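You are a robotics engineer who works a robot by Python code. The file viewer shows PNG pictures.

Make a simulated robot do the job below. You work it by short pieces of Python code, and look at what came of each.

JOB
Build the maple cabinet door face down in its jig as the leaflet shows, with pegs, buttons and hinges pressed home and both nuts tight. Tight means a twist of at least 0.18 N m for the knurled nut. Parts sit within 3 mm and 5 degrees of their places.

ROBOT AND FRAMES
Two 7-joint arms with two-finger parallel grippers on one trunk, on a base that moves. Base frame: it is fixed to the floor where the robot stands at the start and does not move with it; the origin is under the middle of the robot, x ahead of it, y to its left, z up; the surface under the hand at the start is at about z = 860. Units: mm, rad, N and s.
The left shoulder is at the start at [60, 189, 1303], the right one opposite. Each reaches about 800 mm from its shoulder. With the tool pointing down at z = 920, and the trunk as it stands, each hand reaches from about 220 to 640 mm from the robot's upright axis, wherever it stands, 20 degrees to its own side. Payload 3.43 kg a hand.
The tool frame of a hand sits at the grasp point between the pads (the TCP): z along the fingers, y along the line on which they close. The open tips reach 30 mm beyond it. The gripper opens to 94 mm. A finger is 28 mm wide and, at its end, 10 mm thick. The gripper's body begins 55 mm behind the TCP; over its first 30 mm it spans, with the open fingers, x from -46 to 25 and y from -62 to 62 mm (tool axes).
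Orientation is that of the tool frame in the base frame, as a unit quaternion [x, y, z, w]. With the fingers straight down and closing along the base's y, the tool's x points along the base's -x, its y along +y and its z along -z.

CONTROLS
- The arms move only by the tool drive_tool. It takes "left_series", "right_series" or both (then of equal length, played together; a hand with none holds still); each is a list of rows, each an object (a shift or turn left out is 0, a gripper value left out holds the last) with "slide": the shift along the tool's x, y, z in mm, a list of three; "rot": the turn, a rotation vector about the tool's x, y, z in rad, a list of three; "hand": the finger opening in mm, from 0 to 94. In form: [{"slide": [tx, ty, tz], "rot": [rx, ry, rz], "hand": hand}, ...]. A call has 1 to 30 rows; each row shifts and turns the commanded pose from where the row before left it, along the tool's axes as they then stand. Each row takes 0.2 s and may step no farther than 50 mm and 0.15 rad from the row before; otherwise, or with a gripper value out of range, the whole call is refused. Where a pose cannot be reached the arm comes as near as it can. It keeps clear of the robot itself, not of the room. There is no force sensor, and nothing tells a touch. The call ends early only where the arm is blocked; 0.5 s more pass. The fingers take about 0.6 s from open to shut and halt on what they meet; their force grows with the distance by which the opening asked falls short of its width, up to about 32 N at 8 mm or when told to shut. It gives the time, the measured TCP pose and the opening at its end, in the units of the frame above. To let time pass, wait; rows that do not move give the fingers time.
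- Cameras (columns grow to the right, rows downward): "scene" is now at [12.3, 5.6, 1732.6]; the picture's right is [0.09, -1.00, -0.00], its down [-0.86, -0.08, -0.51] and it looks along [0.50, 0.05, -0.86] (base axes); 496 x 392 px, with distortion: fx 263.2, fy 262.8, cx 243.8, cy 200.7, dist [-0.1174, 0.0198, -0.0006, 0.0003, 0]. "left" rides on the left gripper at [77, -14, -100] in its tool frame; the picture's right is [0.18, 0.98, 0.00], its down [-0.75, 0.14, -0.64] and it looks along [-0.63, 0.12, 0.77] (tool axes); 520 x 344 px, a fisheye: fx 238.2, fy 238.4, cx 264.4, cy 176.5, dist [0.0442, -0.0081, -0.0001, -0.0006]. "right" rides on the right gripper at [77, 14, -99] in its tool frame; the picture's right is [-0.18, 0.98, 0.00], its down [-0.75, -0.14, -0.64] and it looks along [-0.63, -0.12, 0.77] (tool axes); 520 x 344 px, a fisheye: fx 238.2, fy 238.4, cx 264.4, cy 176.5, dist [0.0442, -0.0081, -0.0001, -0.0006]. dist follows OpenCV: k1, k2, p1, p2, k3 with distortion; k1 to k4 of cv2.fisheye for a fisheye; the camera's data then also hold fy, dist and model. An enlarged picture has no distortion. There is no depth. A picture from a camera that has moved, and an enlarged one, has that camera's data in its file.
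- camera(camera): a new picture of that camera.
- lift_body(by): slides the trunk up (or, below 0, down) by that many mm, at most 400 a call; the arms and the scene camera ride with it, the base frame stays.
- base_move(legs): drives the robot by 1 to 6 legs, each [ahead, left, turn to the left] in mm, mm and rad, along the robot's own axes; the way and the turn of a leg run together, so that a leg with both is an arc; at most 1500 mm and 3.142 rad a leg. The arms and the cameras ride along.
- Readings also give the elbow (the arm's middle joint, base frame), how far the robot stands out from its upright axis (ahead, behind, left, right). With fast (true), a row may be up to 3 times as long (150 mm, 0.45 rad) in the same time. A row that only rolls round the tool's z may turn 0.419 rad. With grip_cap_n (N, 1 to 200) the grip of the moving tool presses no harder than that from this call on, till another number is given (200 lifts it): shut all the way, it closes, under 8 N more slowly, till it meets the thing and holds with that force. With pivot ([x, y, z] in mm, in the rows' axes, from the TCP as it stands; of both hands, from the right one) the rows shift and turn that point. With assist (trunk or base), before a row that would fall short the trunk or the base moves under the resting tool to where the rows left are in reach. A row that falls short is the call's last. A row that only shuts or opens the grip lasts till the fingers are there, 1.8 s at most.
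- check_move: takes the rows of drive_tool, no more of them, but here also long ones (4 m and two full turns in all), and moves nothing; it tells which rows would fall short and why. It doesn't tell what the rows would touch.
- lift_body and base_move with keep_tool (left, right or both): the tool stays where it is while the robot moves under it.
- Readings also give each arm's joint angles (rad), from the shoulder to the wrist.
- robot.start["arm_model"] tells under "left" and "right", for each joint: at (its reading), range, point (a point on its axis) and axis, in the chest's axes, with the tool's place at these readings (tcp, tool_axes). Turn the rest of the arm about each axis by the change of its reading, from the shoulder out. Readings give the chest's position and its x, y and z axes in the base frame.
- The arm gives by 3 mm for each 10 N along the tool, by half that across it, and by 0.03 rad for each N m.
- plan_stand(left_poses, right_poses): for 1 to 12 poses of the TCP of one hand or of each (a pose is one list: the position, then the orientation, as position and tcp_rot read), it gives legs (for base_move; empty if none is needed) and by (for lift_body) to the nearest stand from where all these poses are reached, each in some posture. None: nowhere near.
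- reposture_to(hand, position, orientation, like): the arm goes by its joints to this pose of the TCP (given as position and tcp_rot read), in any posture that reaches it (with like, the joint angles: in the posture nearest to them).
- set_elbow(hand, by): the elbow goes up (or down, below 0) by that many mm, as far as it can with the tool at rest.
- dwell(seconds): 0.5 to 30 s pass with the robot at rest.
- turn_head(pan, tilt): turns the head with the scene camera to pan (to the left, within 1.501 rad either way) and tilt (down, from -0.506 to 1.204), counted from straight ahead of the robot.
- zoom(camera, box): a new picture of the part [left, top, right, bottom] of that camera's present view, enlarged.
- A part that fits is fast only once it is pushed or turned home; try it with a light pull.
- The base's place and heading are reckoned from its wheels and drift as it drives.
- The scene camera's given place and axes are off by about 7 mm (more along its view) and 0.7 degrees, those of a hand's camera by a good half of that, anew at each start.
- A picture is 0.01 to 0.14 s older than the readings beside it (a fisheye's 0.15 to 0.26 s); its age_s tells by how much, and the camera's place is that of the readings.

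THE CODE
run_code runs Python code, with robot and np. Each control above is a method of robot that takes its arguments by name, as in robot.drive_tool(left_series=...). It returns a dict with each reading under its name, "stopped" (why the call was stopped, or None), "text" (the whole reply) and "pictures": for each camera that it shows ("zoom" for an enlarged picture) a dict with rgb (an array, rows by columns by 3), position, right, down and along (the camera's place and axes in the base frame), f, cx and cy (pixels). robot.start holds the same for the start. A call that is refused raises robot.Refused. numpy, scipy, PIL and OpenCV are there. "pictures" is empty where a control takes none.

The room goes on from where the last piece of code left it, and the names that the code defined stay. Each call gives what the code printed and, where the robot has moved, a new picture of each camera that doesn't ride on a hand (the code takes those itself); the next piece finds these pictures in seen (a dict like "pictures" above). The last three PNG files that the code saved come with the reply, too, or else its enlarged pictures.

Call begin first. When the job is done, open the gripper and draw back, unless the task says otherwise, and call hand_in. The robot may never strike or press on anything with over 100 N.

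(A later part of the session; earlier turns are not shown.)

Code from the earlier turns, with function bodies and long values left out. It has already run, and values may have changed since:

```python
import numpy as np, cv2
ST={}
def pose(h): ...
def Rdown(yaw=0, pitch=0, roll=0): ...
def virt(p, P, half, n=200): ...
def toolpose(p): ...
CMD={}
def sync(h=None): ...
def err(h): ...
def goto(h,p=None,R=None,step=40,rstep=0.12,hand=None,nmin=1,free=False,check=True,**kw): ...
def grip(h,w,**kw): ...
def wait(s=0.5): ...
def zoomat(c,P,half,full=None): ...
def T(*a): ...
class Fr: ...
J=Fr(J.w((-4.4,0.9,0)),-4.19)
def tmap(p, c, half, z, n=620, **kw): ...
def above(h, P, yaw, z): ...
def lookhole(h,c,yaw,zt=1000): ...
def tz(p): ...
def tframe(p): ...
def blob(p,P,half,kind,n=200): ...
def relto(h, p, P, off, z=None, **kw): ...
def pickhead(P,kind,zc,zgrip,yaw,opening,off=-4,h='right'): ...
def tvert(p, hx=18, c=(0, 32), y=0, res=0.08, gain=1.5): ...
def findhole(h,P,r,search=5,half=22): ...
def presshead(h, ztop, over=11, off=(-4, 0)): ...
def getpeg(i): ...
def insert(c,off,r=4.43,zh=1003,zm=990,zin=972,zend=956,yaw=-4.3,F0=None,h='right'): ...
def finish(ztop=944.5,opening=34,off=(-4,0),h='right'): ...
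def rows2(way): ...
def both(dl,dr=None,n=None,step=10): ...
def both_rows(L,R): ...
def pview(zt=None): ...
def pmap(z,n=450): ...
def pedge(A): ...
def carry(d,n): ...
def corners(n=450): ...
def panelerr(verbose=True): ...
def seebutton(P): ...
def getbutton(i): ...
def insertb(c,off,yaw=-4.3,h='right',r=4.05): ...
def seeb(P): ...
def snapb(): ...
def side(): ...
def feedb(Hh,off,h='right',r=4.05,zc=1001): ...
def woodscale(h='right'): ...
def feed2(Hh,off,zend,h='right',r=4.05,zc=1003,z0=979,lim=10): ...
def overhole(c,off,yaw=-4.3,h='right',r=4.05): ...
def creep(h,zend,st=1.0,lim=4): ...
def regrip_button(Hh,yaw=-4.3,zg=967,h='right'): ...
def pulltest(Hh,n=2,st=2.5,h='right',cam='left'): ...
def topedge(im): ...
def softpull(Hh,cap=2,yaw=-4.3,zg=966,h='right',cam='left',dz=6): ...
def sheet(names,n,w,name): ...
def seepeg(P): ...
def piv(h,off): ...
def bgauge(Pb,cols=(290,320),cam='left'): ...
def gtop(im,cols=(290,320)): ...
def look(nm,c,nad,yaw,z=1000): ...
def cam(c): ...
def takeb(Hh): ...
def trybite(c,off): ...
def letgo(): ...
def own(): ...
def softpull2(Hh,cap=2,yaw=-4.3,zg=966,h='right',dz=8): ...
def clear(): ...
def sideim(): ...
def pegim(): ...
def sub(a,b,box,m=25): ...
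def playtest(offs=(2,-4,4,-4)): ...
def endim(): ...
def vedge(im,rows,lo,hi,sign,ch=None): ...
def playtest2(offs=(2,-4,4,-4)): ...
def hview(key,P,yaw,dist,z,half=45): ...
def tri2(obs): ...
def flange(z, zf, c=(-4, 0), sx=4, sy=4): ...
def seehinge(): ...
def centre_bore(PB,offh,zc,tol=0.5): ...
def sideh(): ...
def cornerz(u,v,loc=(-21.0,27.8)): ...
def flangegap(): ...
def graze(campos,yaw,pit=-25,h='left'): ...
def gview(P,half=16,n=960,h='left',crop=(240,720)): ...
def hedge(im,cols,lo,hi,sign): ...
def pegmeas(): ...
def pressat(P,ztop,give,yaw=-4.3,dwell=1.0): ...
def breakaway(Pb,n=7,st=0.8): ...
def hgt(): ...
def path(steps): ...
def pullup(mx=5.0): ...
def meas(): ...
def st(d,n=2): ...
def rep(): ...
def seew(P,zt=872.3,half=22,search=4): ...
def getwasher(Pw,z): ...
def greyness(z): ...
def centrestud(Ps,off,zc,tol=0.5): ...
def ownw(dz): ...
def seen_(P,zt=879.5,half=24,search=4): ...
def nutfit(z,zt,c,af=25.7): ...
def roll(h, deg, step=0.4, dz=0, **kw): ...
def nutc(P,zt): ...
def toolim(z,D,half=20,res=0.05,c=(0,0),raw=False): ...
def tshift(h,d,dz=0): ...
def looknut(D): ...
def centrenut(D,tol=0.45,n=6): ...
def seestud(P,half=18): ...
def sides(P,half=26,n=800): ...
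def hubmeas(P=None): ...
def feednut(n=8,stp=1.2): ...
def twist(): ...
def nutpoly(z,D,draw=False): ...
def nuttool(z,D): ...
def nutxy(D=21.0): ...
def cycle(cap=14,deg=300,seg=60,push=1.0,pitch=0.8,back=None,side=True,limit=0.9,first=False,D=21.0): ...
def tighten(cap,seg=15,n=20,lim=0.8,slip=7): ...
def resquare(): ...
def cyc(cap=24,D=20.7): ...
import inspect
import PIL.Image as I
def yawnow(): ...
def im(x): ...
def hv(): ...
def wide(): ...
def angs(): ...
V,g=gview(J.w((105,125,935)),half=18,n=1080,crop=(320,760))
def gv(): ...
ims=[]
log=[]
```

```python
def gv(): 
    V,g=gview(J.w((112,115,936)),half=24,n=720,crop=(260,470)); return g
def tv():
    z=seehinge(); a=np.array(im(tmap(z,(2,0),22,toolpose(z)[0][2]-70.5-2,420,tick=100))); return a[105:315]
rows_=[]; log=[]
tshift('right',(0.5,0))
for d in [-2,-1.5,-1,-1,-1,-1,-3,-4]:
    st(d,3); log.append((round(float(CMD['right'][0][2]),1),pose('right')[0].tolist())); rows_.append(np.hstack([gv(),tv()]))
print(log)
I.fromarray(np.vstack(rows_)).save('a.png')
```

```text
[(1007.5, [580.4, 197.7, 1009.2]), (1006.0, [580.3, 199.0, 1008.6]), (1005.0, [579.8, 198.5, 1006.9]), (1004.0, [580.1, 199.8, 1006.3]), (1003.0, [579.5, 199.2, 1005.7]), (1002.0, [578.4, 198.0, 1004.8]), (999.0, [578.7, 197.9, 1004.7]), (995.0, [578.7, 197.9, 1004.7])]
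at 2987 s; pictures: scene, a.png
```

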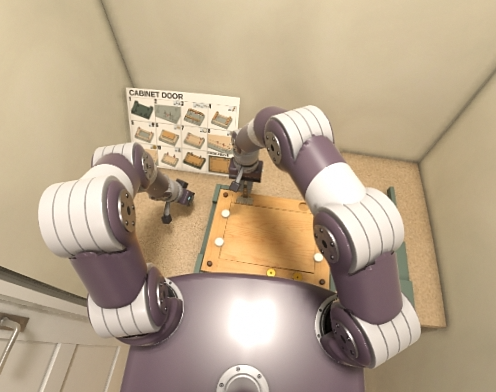

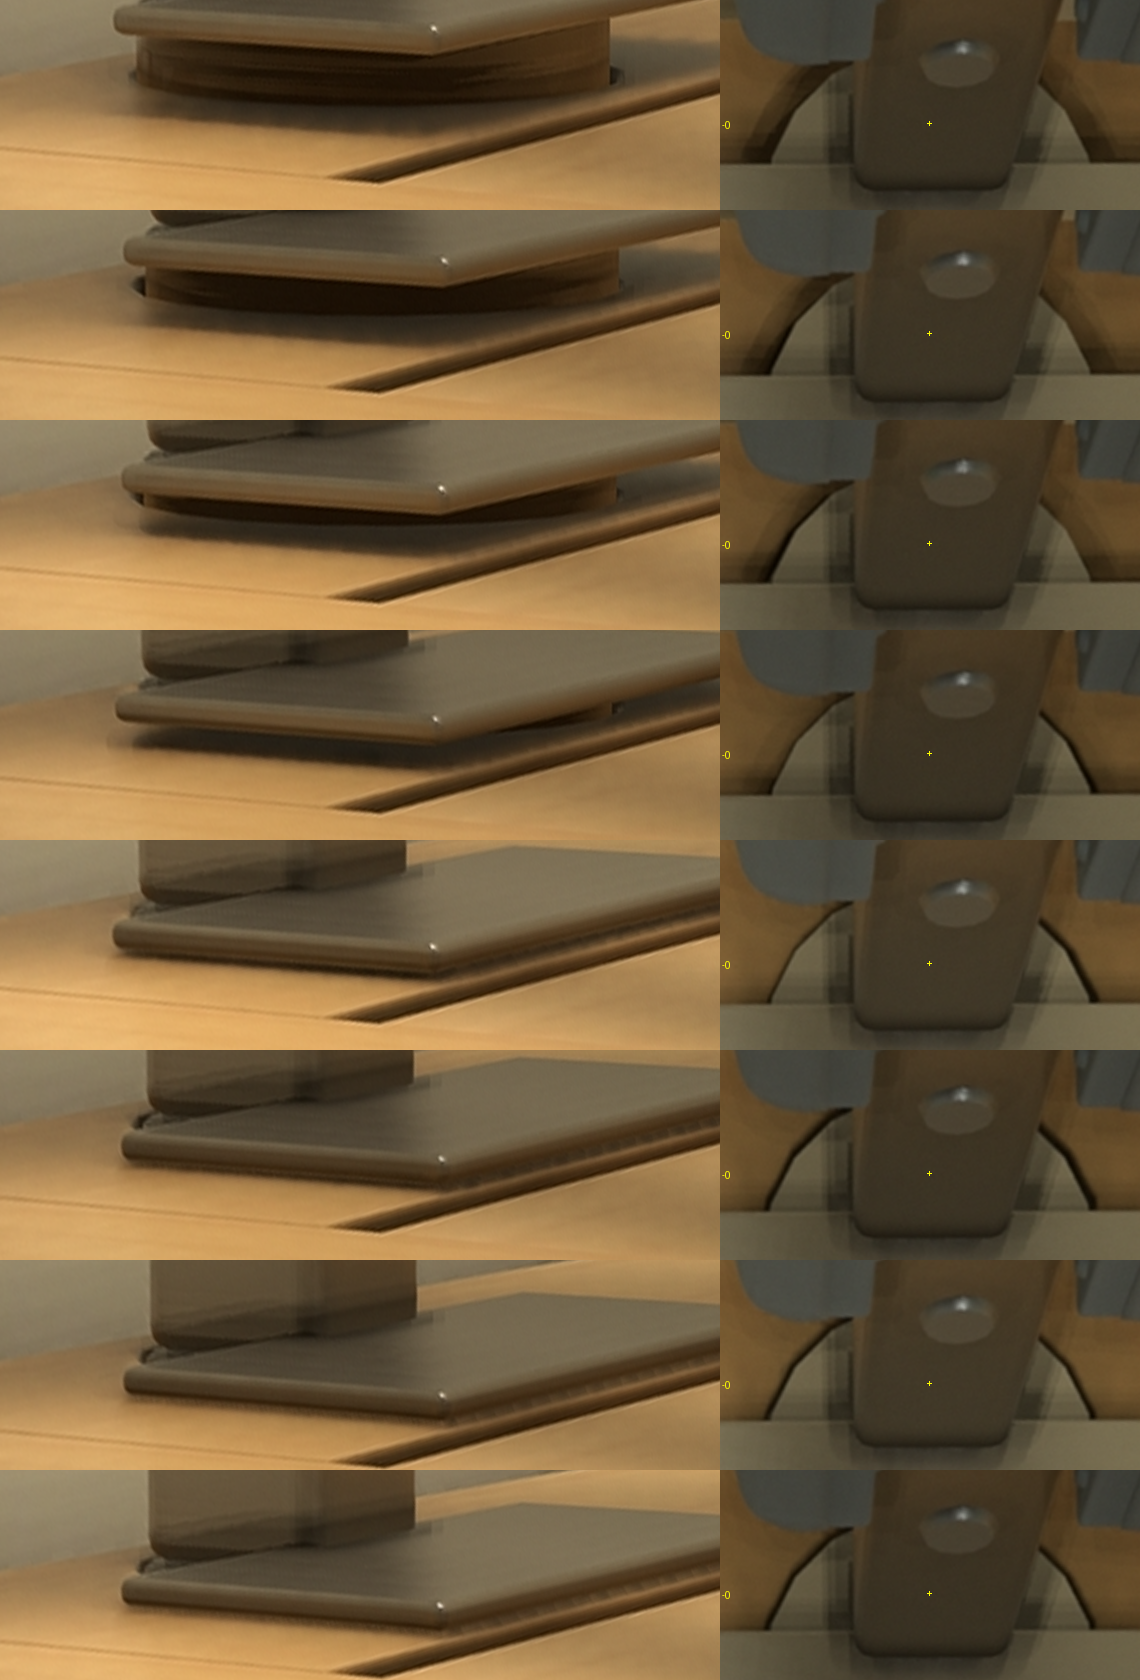

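```python
rows_=[]; log=[]
for d in [7,1.5,1.5,1.5]:
    st(d,3); log.append((round(float(CMD['right'][0][2]),1),pose('right')[0].tolist())); rows_.append(np.hstack([gv(),tv()]))
print(log)
I.fromarray(np.vstack(rows_)).save('a.png')
```

```text
[(1002.0, [578.6, 197.9, 1004.7]), (1003.5, [578.6, 197.9, 1004.7]), (1005.0, [578.7, 198.1, 1004.8]), (1006.5, [579.6, 197.9, 1006.9])]
at 2992 s; pictures: scene, a.png
```

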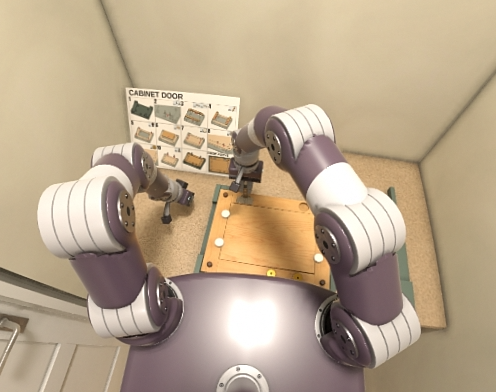

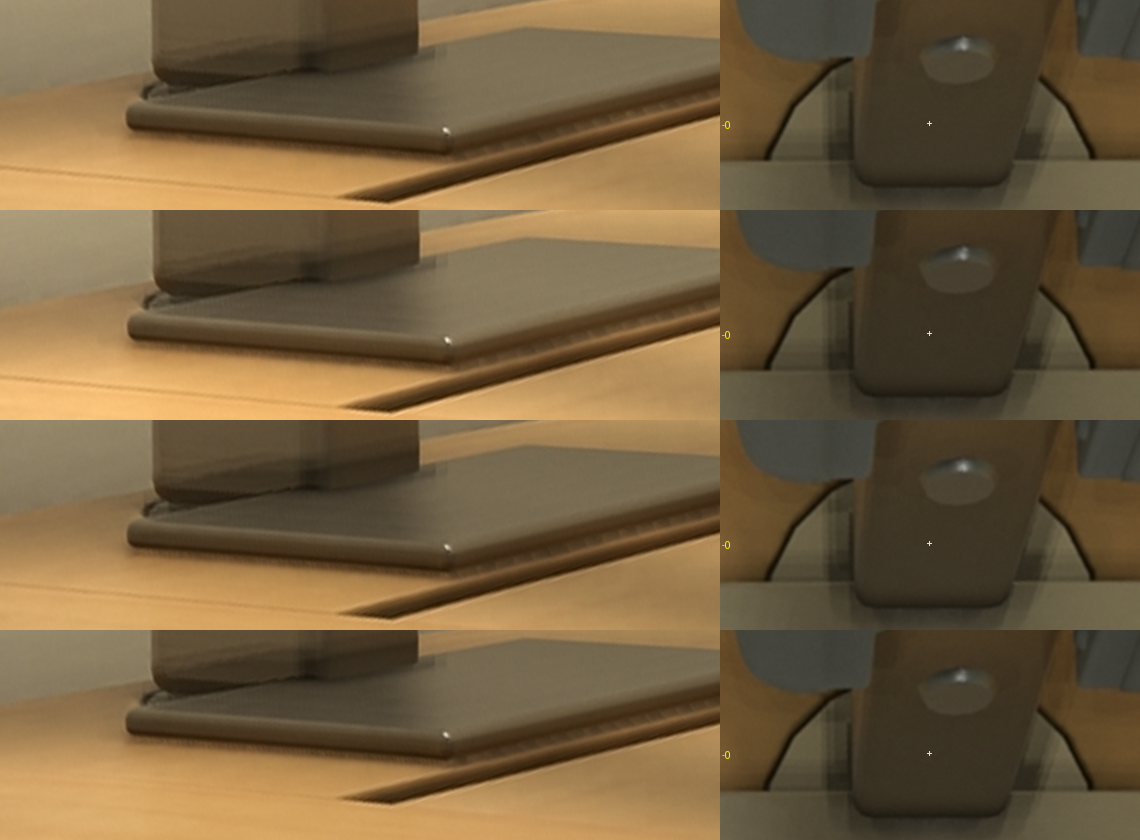

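```python
rows_=[]; log=[]
for d in [-1.5,-1.5,-1.5]:
    st(d,3); log.append((round(float(CMD['right'][0][2]),1),pose('right')[0].tolist())); rows_.append(np.hstack([gv(),tv()]))
print(log,CMD['right'][0])
I.fromarray(np.vstack(rows_)).save('a.png')
```

```text
[(1005.0, [579.2, 199.5, 1005.8]), (1003.5, [579.3, 198.7, 1005.2]), (1002.0, [579.4, 198.7, 1005.2])] [ 578.82  197.66 1002.  ]
at 2996 s; pictures: scene, a.png
```

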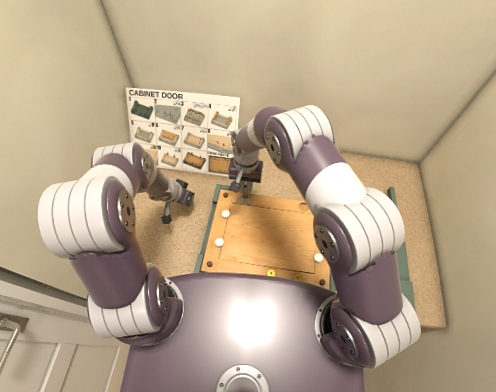

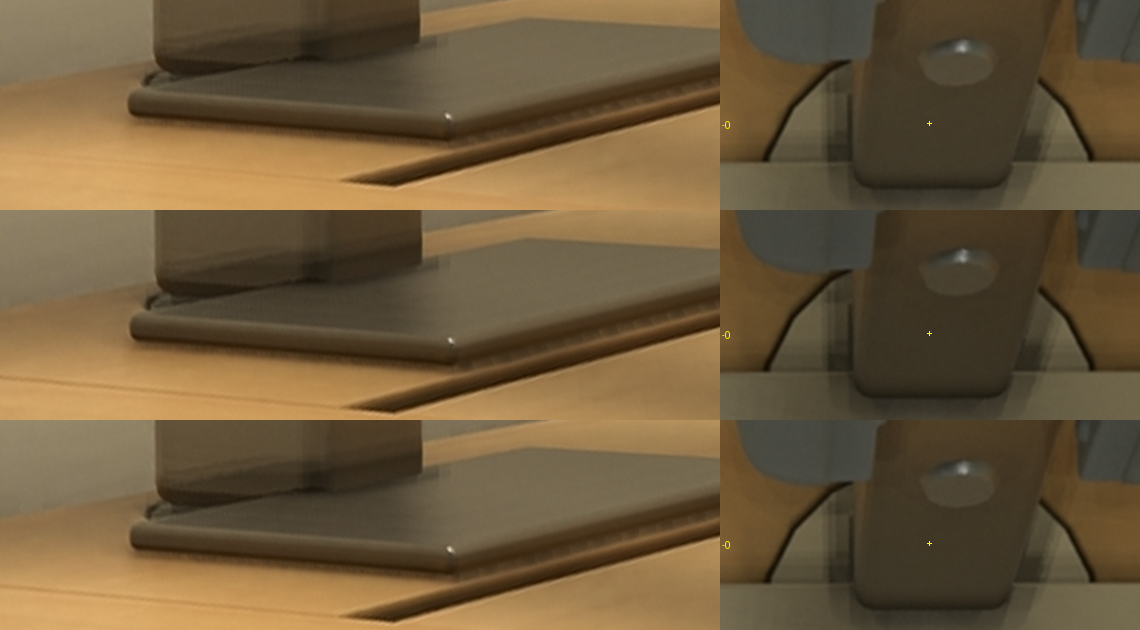

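```python
def toz(zc,stp=2.5):
    st(zc-CMD['right'][0][2],max(3,int(abs(zc-CMD['right'][0][2])/stp)))
def row(tag=''):
    a=np.hstack([gv(),tv()]).copy(); cv2.putText(a,'%s c%.1f z%.1f'%(tag,CMD['right'][0][2],pose('right')[0][2]),(5,200),cv2.FONT_HERSHEY_SIMPLEX,0.6,(0,0,255),2); return a
def pulltest(tag,top=1006.5):
    toz(1002); toz(1003.5); toz(1005); toz(top); r=row(tag+' pull'); toz(1005); toz(1003.5); toz(1002); return r
R_=[]
toz(998); toz(994); toz(991.5); R_.append(row('press'))
R_.append(pulltest('T1')); R_.append(row('after'))
I.fromarray(np.vstack(R_)).save('a.png')
```

```text
at 3009 s; pictures: scene, a.png
```

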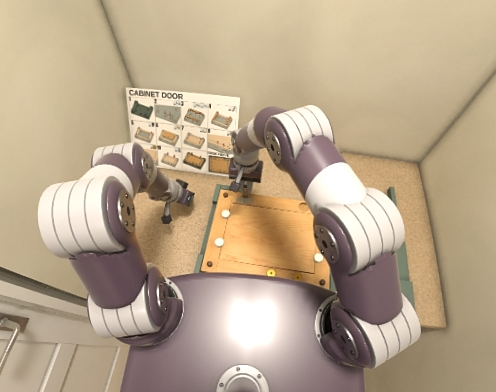

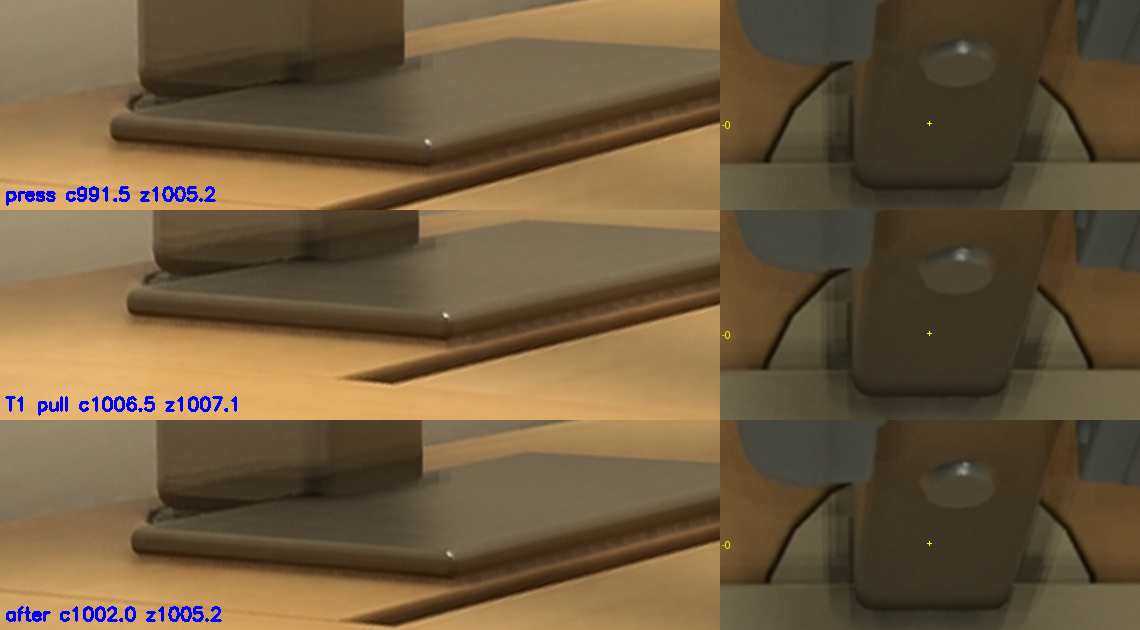

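```python
R_=[]
a0,z0=angs(); roll('right',1.5); wait(); a1,z1=angs(); tw=twist(); R_.append(row('twist')); roll('right',-1.5); wait(); a2,z2=angs(); print(a0,a1,a2,tw,twist())
R_.append(pulltest('T2')); R_.append(row('after'))
I.fromarray(np.vstack(R_)).save('a.png')
I.fromarray(np.hstack([np.array(im(tmap(z,(-20,0),36,toolpose(z)[0][2]-70.5,480,tick=10))) for z in (z0,z1,z2)])).save('b.png')
```

```text
[(np.int64(454), np.int64(488)), (np.int64(453), np.int64(496))] [(np.int64(454), np.int64(489)), (np.int64(451), np.int64(484))] [(np.int64(453), np.int64(484)), (np.int64(450), np.int64(491))] -0.17 -0.19
at 3020 s; pictures: scene, a.png, b.png
```

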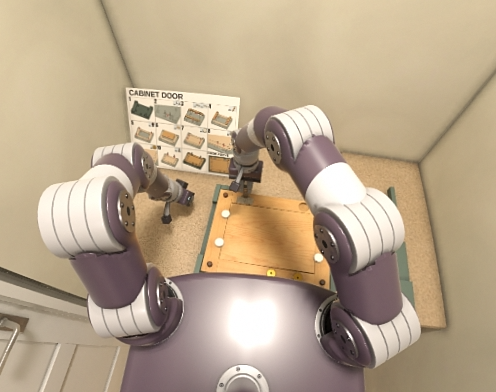

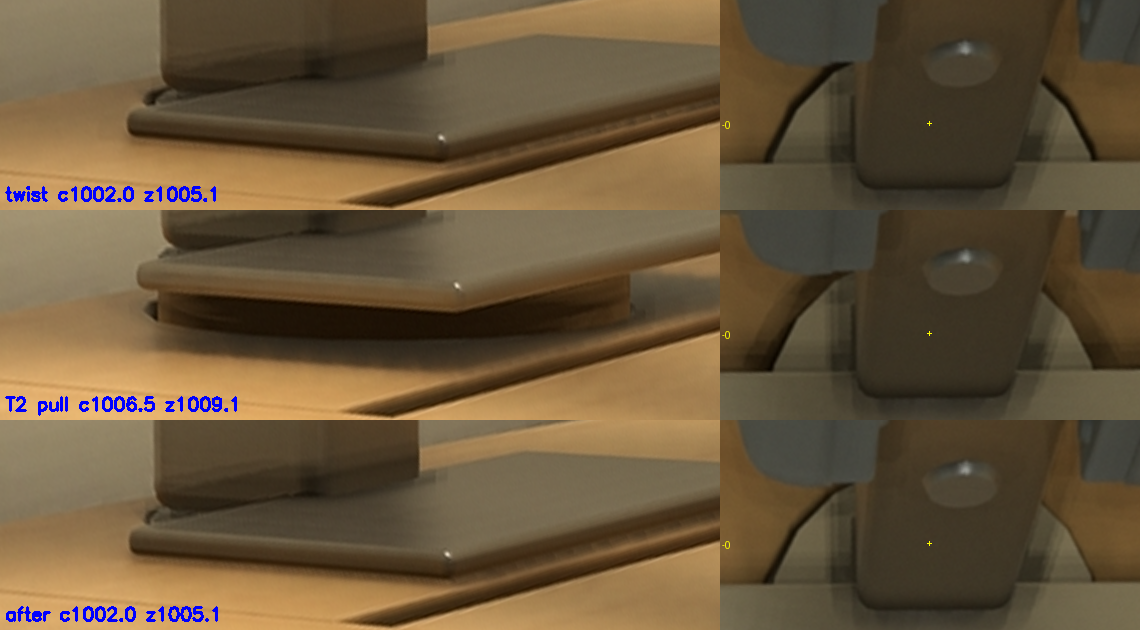

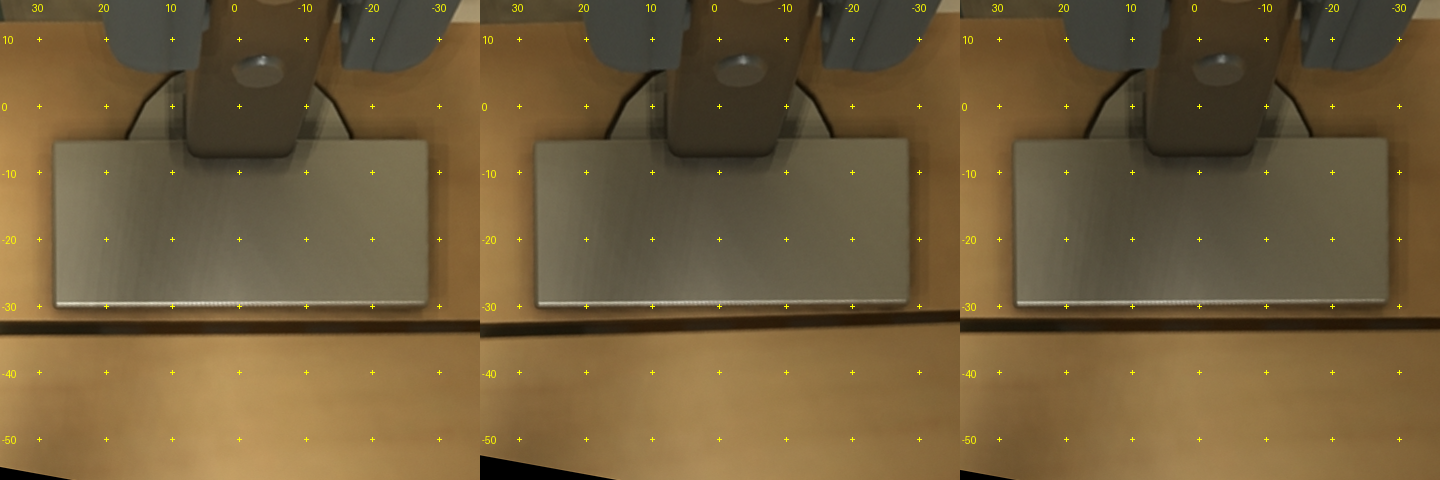

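```python
R_=[]
toz(999); toz(995); R_.append(row('press'))
R_.append(pulltest('T4'))
roll('right',1.5); wait(); roll('right',-1.5); wait(); R_.append(row('twisted'))
toz(999); toz(995); R_.append(row('press'))
R_.append(pulltest('T3'))
I.fromarray(np.vstack(R_)).save('a.png')
```

```text
at 3046 s; pictures: scene, a.png
```

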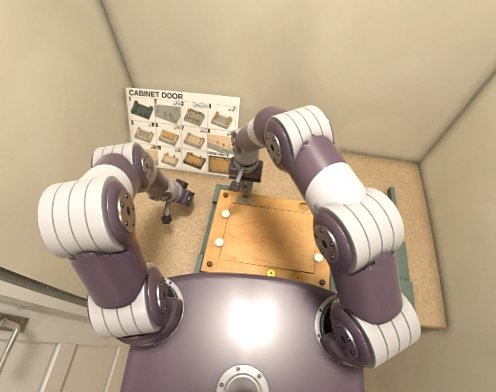

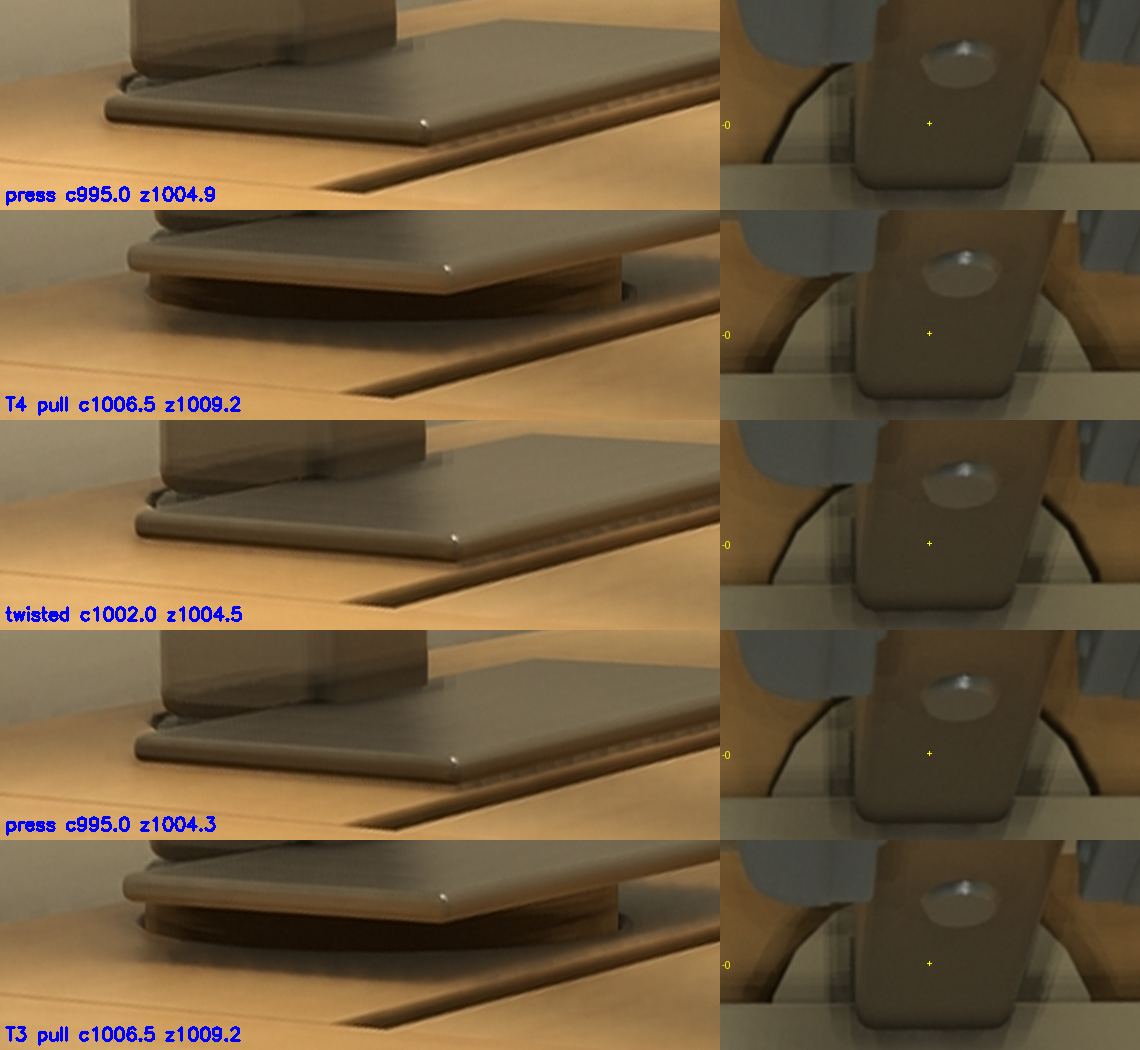

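```python
R_=[]
toz(1005); toz(1009.5); print(pose('right')[0]); toz(1005); toz(1003.5); R_.append(row('in'))
for zc in (1002,1001,999.5,997):
    toz(zc); R_.append(row('press'))
R_.append(pulltest('T5'))
I.fromarray(np.vstack(R_)).save('a.png')
```

```text
[ 579.8  198.3 1012.2]
at 3065 s; pictures: scene, a.png
```

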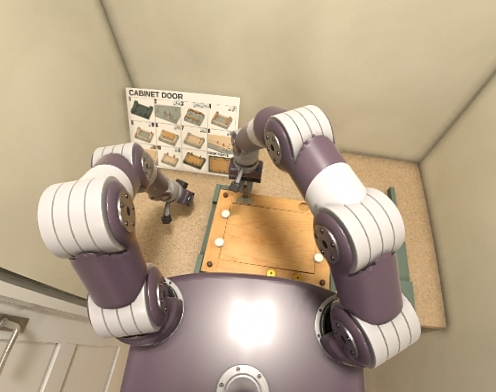

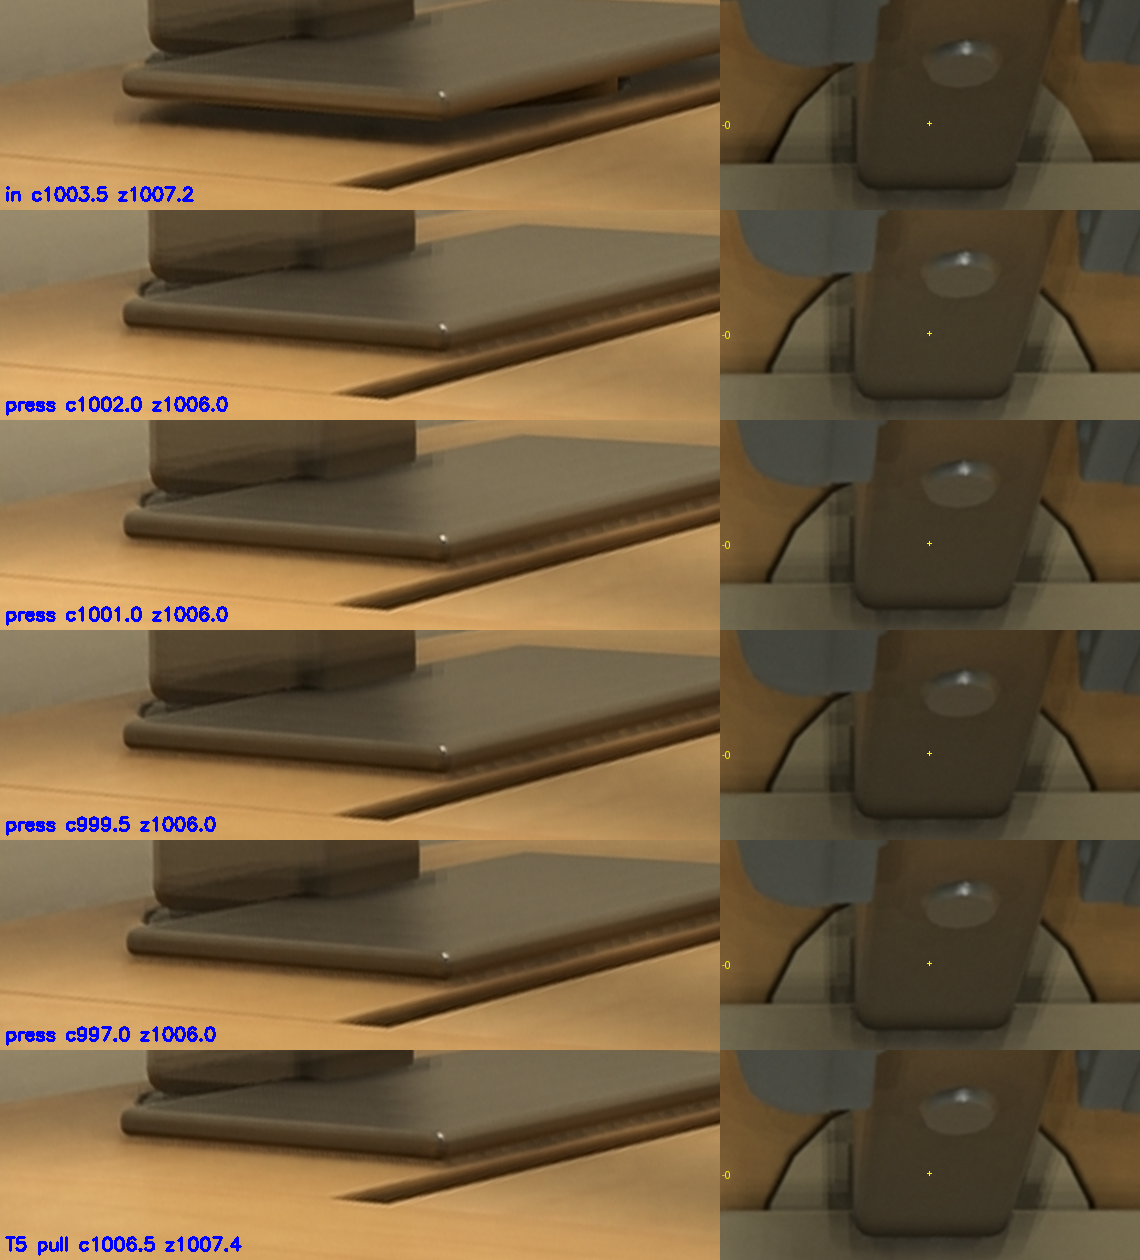

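```python
R_=[row('held')]
grip('right',40,grip_cap_n=200); wait(); R_.append(row('open'))
z=seehinge(); im(tmap(z,(-12,0),36,toolpose(z)[0][2]-70.5,720,tick=5)).save('b.png')
sync('right'); goto('right',np.r_[CMD['right'][0][:2],1050],step=10); wait(); R_.append(row('clear'))
I.fromarray(np.vstack(R_)).save('a.png')
V,g=gview(J.w((49,151,938)),half=19,n=1140,crop=(270,870)); I.fromarray(g).save('c.png')
```

```text
at 3068 s; pictures: scene, b.png, a.png, c.png
```

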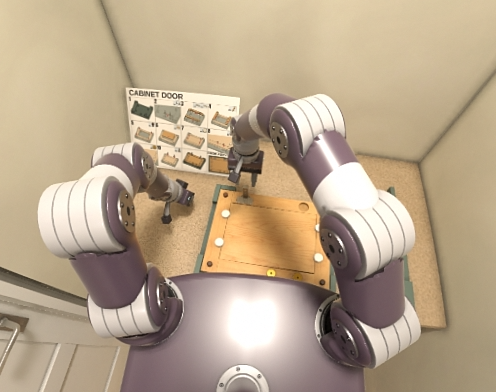

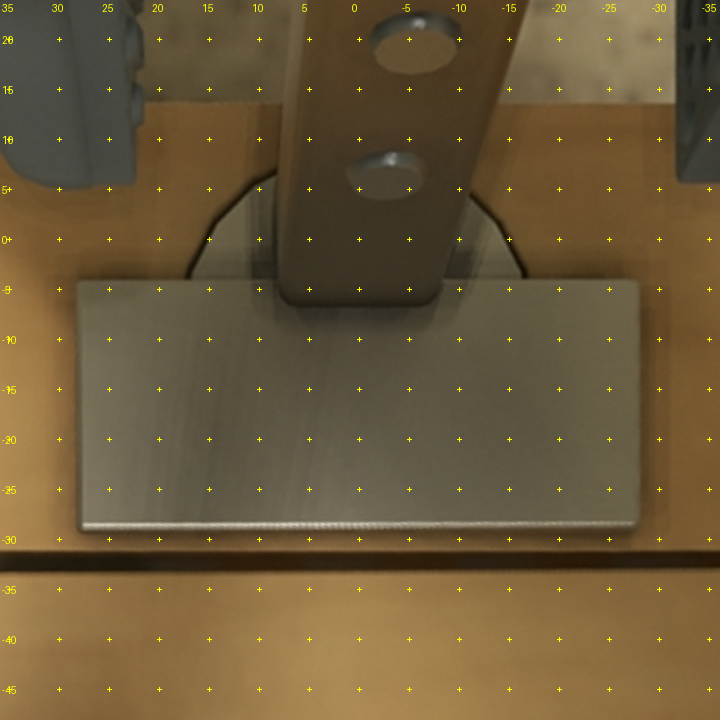

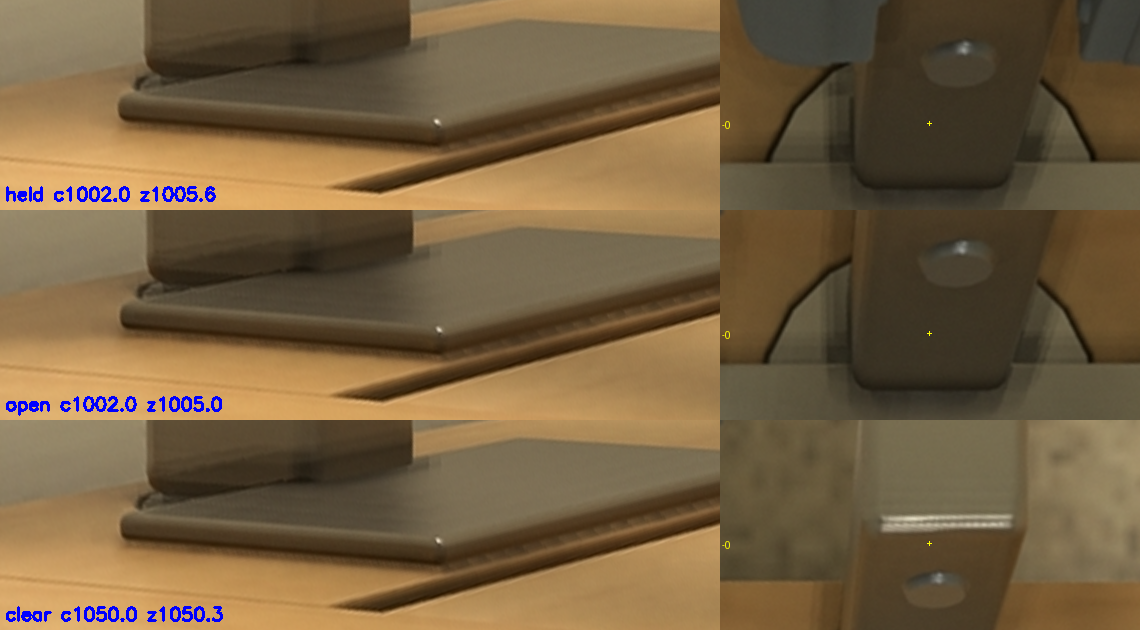

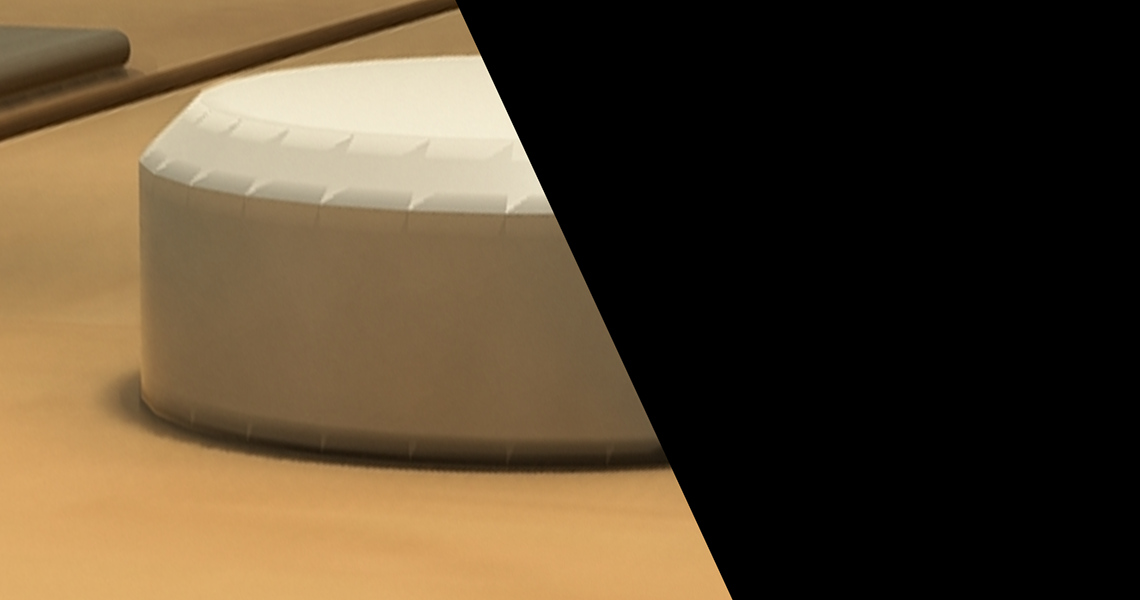

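```python
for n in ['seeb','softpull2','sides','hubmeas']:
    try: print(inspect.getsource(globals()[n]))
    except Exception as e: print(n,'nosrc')
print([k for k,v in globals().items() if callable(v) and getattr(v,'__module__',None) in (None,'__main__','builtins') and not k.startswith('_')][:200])
goto('left',np.r_[CMD['left'][0][:2],990],step=20,free=True)
graze(J.w((-10,322,966)),-30)
V,g=gview(J.w((49,151,938)),half=19,n=1140,crop=(270,870)); I.fromarray(g).save('c.png'); BREF=g.copy()
```

```text
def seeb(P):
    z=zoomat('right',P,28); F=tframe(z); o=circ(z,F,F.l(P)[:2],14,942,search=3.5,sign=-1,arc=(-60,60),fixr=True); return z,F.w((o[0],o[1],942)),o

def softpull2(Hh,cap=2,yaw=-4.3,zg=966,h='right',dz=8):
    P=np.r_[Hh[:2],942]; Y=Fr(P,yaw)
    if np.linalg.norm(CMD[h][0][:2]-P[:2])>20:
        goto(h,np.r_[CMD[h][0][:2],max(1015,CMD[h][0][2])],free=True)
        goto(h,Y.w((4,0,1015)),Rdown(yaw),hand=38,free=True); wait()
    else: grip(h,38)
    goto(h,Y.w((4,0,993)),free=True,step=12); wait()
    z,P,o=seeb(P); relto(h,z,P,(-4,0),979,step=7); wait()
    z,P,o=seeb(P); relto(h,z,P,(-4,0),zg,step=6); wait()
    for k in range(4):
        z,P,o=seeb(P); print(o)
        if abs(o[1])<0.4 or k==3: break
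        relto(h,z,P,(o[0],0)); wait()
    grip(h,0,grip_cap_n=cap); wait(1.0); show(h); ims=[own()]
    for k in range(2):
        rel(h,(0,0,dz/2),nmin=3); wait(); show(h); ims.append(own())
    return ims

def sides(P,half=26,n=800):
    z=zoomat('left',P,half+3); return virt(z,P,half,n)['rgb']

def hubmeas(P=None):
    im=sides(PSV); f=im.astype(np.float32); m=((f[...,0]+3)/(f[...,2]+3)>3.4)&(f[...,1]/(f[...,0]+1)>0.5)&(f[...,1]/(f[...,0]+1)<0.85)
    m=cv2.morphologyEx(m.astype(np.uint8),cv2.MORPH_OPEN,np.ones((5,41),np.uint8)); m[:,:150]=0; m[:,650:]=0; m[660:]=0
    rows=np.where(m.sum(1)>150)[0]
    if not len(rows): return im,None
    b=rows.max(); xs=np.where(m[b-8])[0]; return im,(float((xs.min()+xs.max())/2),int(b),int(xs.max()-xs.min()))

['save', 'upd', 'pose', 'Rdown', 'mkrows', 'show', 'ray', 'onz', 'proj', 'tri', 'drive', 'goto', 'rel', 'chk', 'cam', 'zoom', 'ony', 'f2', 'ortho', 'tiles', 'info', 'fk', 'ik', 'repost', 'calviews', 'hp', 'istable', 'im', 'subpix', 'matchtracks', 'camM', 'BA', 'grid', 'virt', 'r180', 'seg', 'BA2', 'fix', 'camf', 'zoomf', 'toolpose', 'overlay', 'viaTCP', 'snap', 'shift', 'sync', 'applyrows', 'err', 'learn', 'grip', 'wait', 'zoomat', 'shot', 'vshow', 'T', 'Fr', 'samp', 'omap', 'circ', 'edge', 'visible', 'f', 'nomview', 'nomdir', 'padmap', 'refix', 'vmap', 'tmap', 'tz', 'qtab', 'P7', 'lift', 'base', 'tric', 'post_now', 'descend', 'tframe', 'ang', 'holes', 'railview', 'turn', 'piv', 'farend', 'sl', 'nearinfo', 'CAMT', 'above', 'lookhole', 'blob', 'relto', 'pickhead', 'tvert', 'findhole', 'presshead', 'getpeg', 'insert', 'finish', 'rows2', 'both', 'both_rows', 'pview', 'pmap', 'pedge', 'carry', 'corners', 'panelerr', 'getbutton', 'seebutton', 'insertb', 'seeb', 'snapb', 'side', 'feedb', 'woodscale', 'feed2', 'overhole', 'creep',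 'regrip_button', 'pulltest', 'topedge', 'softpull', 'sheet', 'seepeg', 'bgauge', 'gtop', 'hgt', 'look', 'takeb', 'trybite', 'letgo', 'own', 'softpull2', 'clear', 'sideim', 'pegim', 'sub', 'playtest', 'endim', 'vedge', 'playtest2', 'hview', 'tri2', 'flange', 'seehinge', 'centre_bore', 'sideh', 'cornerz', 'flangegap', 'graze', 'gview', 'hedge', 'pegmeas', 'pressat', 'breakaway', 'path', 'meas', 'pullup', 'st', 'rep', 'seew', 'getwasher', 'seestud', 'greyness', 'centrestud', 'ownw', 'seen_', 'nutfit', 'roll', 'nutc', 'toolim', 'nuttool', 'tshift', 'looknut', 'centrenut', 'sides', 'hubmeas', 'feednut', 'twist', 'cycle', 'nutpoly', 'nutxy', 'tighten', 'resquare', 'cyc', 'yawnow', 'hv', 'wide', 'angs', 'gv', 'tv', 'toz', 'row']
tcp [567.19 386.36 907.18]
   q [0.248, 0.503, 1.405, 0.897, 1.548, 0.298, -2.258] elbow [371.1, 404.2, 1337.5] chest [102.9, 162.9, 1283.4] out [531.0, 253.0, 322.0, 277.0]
at 3073 s; pictures: scene, c.png
```

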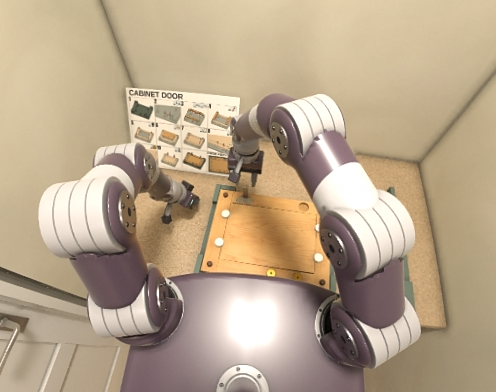

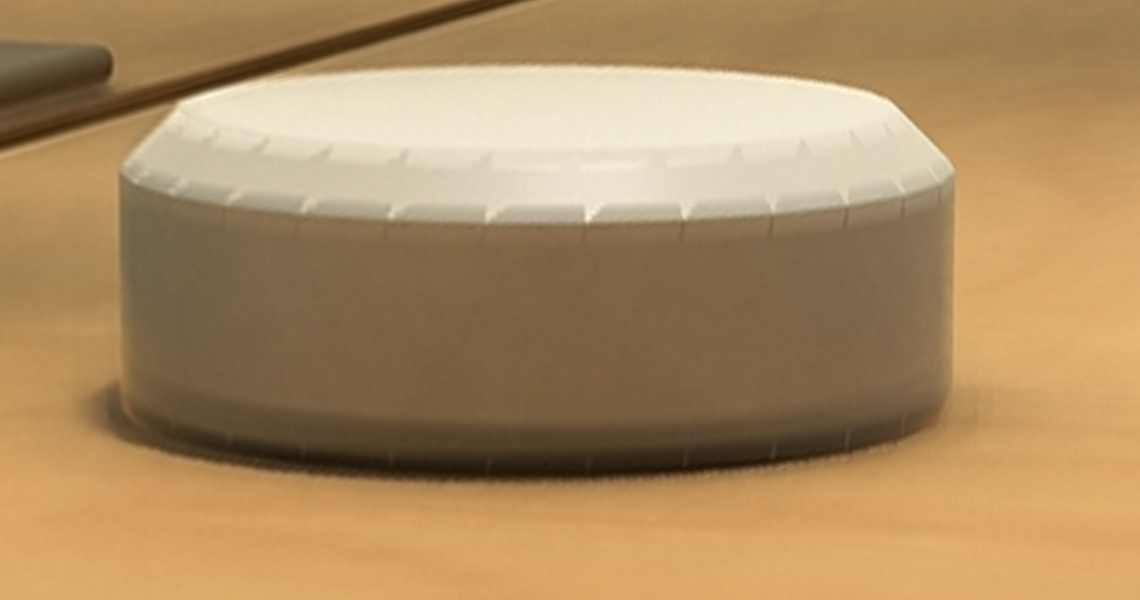

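```python
PFL=J.w((49,151,942))
def sv(P=None,half=20,n=800,crop=(190,590)):
    P=np.r_[(PFL if P is None else P)[:2],938]; z=zoomat('left',P,half+8); return virt(z,P,half,n)['rgb'][crop[0]:crop[1]].copy()
def lab(a,t):
    a=a.copy(); cv2.putText(a,t,(5,a.shape[0]-8),cv2.FONT_HERSHEY_SIMPLEX,0.6,(0,0,255),2); return a
B0=sv()
def approach(P,yaw=-4.6,zg=966,op=38,ztr=1045):
    h='right'; Y=Fr(P,yaw)
    if np.linalg.norm(CMD[h][0][:2]-P[:2])>20:
        goto(h,np.r_[CMD[h][0][:2],max(ztr,CMD[h][0][2])],free=True)
        goto(h,Y.w((4,0,ztr)),Rdown(yaw),hand=op,free=True); wait()
    else: grip(h,op,grip_cap_n=200)
    goto(h,Y.w((4,0,993)),free=True,step=12); wait()
    z,P,o=seeb(P); print(o); relto(h,z,P,(-4,0),979,step=7); wait()
    z,P,o=seeb(P); print(o); relto(h,z,P,(-4,0),zg,step=6); wait()
    for k in range(6):
        z,P,o=seeb(P); print(o)
        if abs(o[1])<0.3 or k==5: break
        tshift(h,(0,o[1]*0.8))
    return P
PFL=approach(PFL); print(pose('right')[0],err('right'))
I.fromarray(np.vstack([B0,sv()])).save('a.png'); im(own()).save('b.png')
```

```text
[-2.89 -0.92 14.    0.    1.  ]
[-5.29 -0.48 14.    0.01  1.  ]
[-3.17  0.69 14.    0.    1.  ]
[-3.37 -0.27 14.    0.    1.  ]
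[505.  258.1 967.1] (array([-0.76,  0.5 ,  1.1 ]), array([ 0.08, -0.09,  0.03]))
at 3080 s; pictures: scene, a.png, b.png
```

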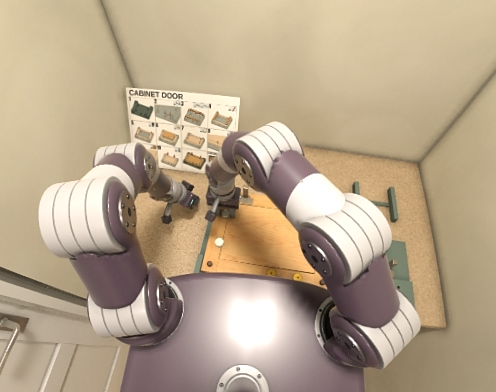

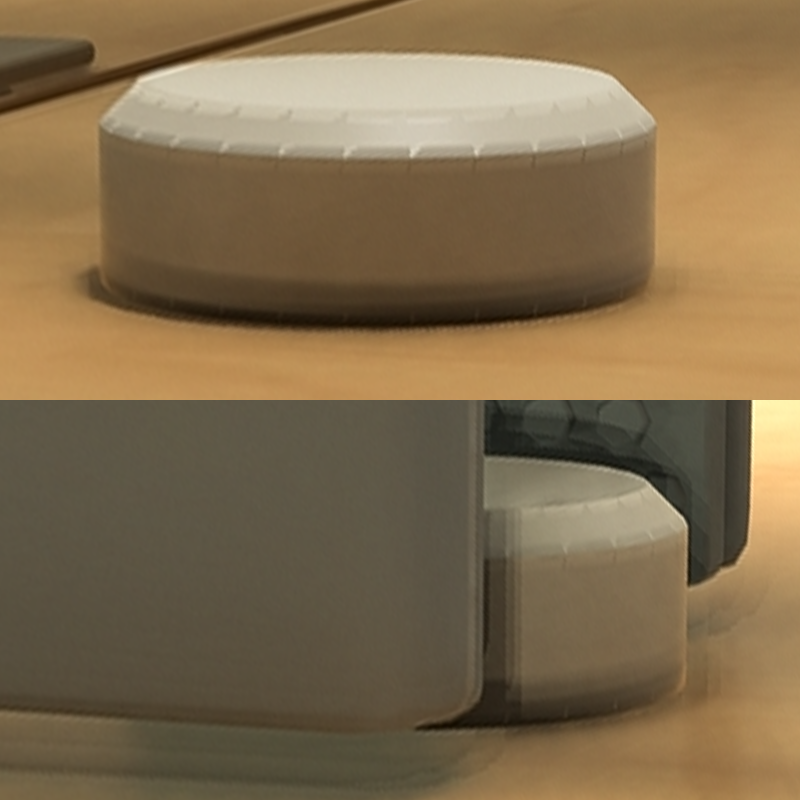

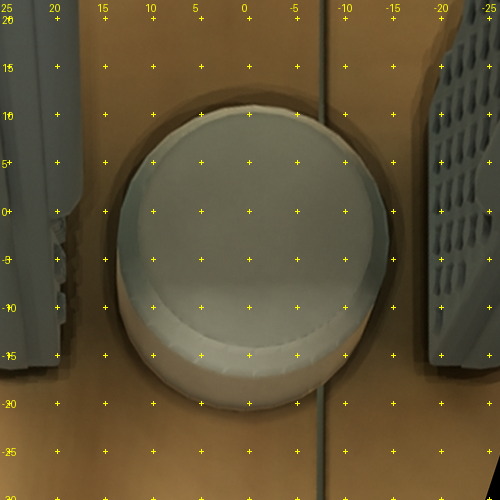

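```python
R_=[]
grip('right',0,grip_cap_n=2); wait(1.0); print(ST['right_finger_gap']); R_.append(lab(sv(),'gripped'))
for k in range(3):
    st(1.2); R_.append(lab(sv(),'z%.1f'%pose('right')[0][2]))
I.fromarray(np.vstack([np.hstack(R_[:2]),np.hstack(R_[2:])])).save('a.png')
```

```text
27.2
at 3087 s; pictures: scene, a.png
```

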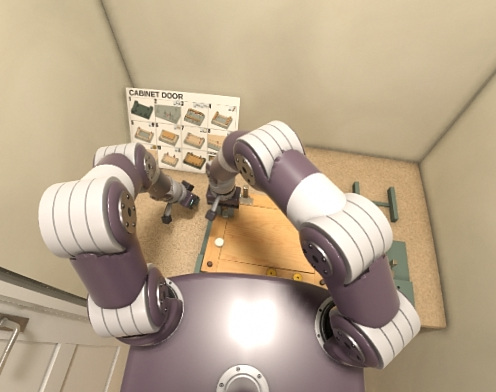

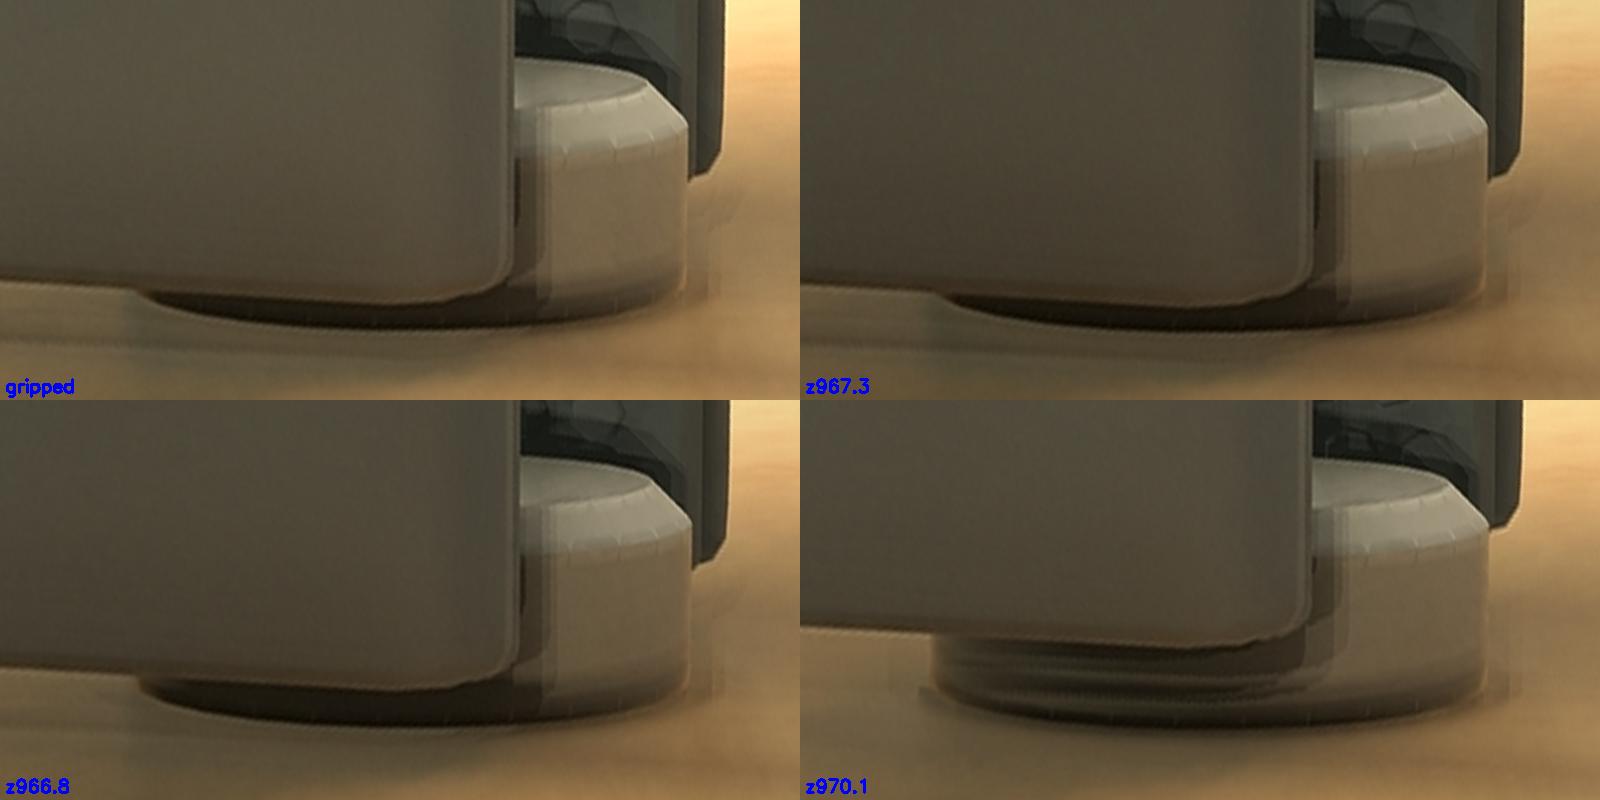

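```python
def softtest(P,cap=2,zg=966,view=None,n=3,d=1.4):
    view=view or sv
    grip('right',34,grip_cap_n=200); wait()
    goto('right',np.r_[CMD['right'][0][:2],zg],step=3); wait()
    for k in range(6):
        z,P,o=seeb(P)
        if abs(o[1])<0.3 or k==5: break
        tshift('right',(0,o[1]*0.8))
    print(o,pose('right')[0])
    grip('right',0,grip_cap_n=cap); wait(1.0); a=lab(view(),'gripped gap %.1f z%.1f'%(ST['right_finger_gap'],pose('right')[0][2])); 
    for k in range(n): st(d)
    b=lab(view(),'z%.1f gap %.1f'%(pose('right')[0][2],ST['right_finger_gap']))
    return np.hstack([a,b])
a=softtest(PFL,cap=3); I.fromarray(a).save('a.png')
```

```text
[-3.32 -0.22 14.    0.04  1.  ] [506.6 258.1 966.4]
at 3100 s; pictures: scene, a.png
```

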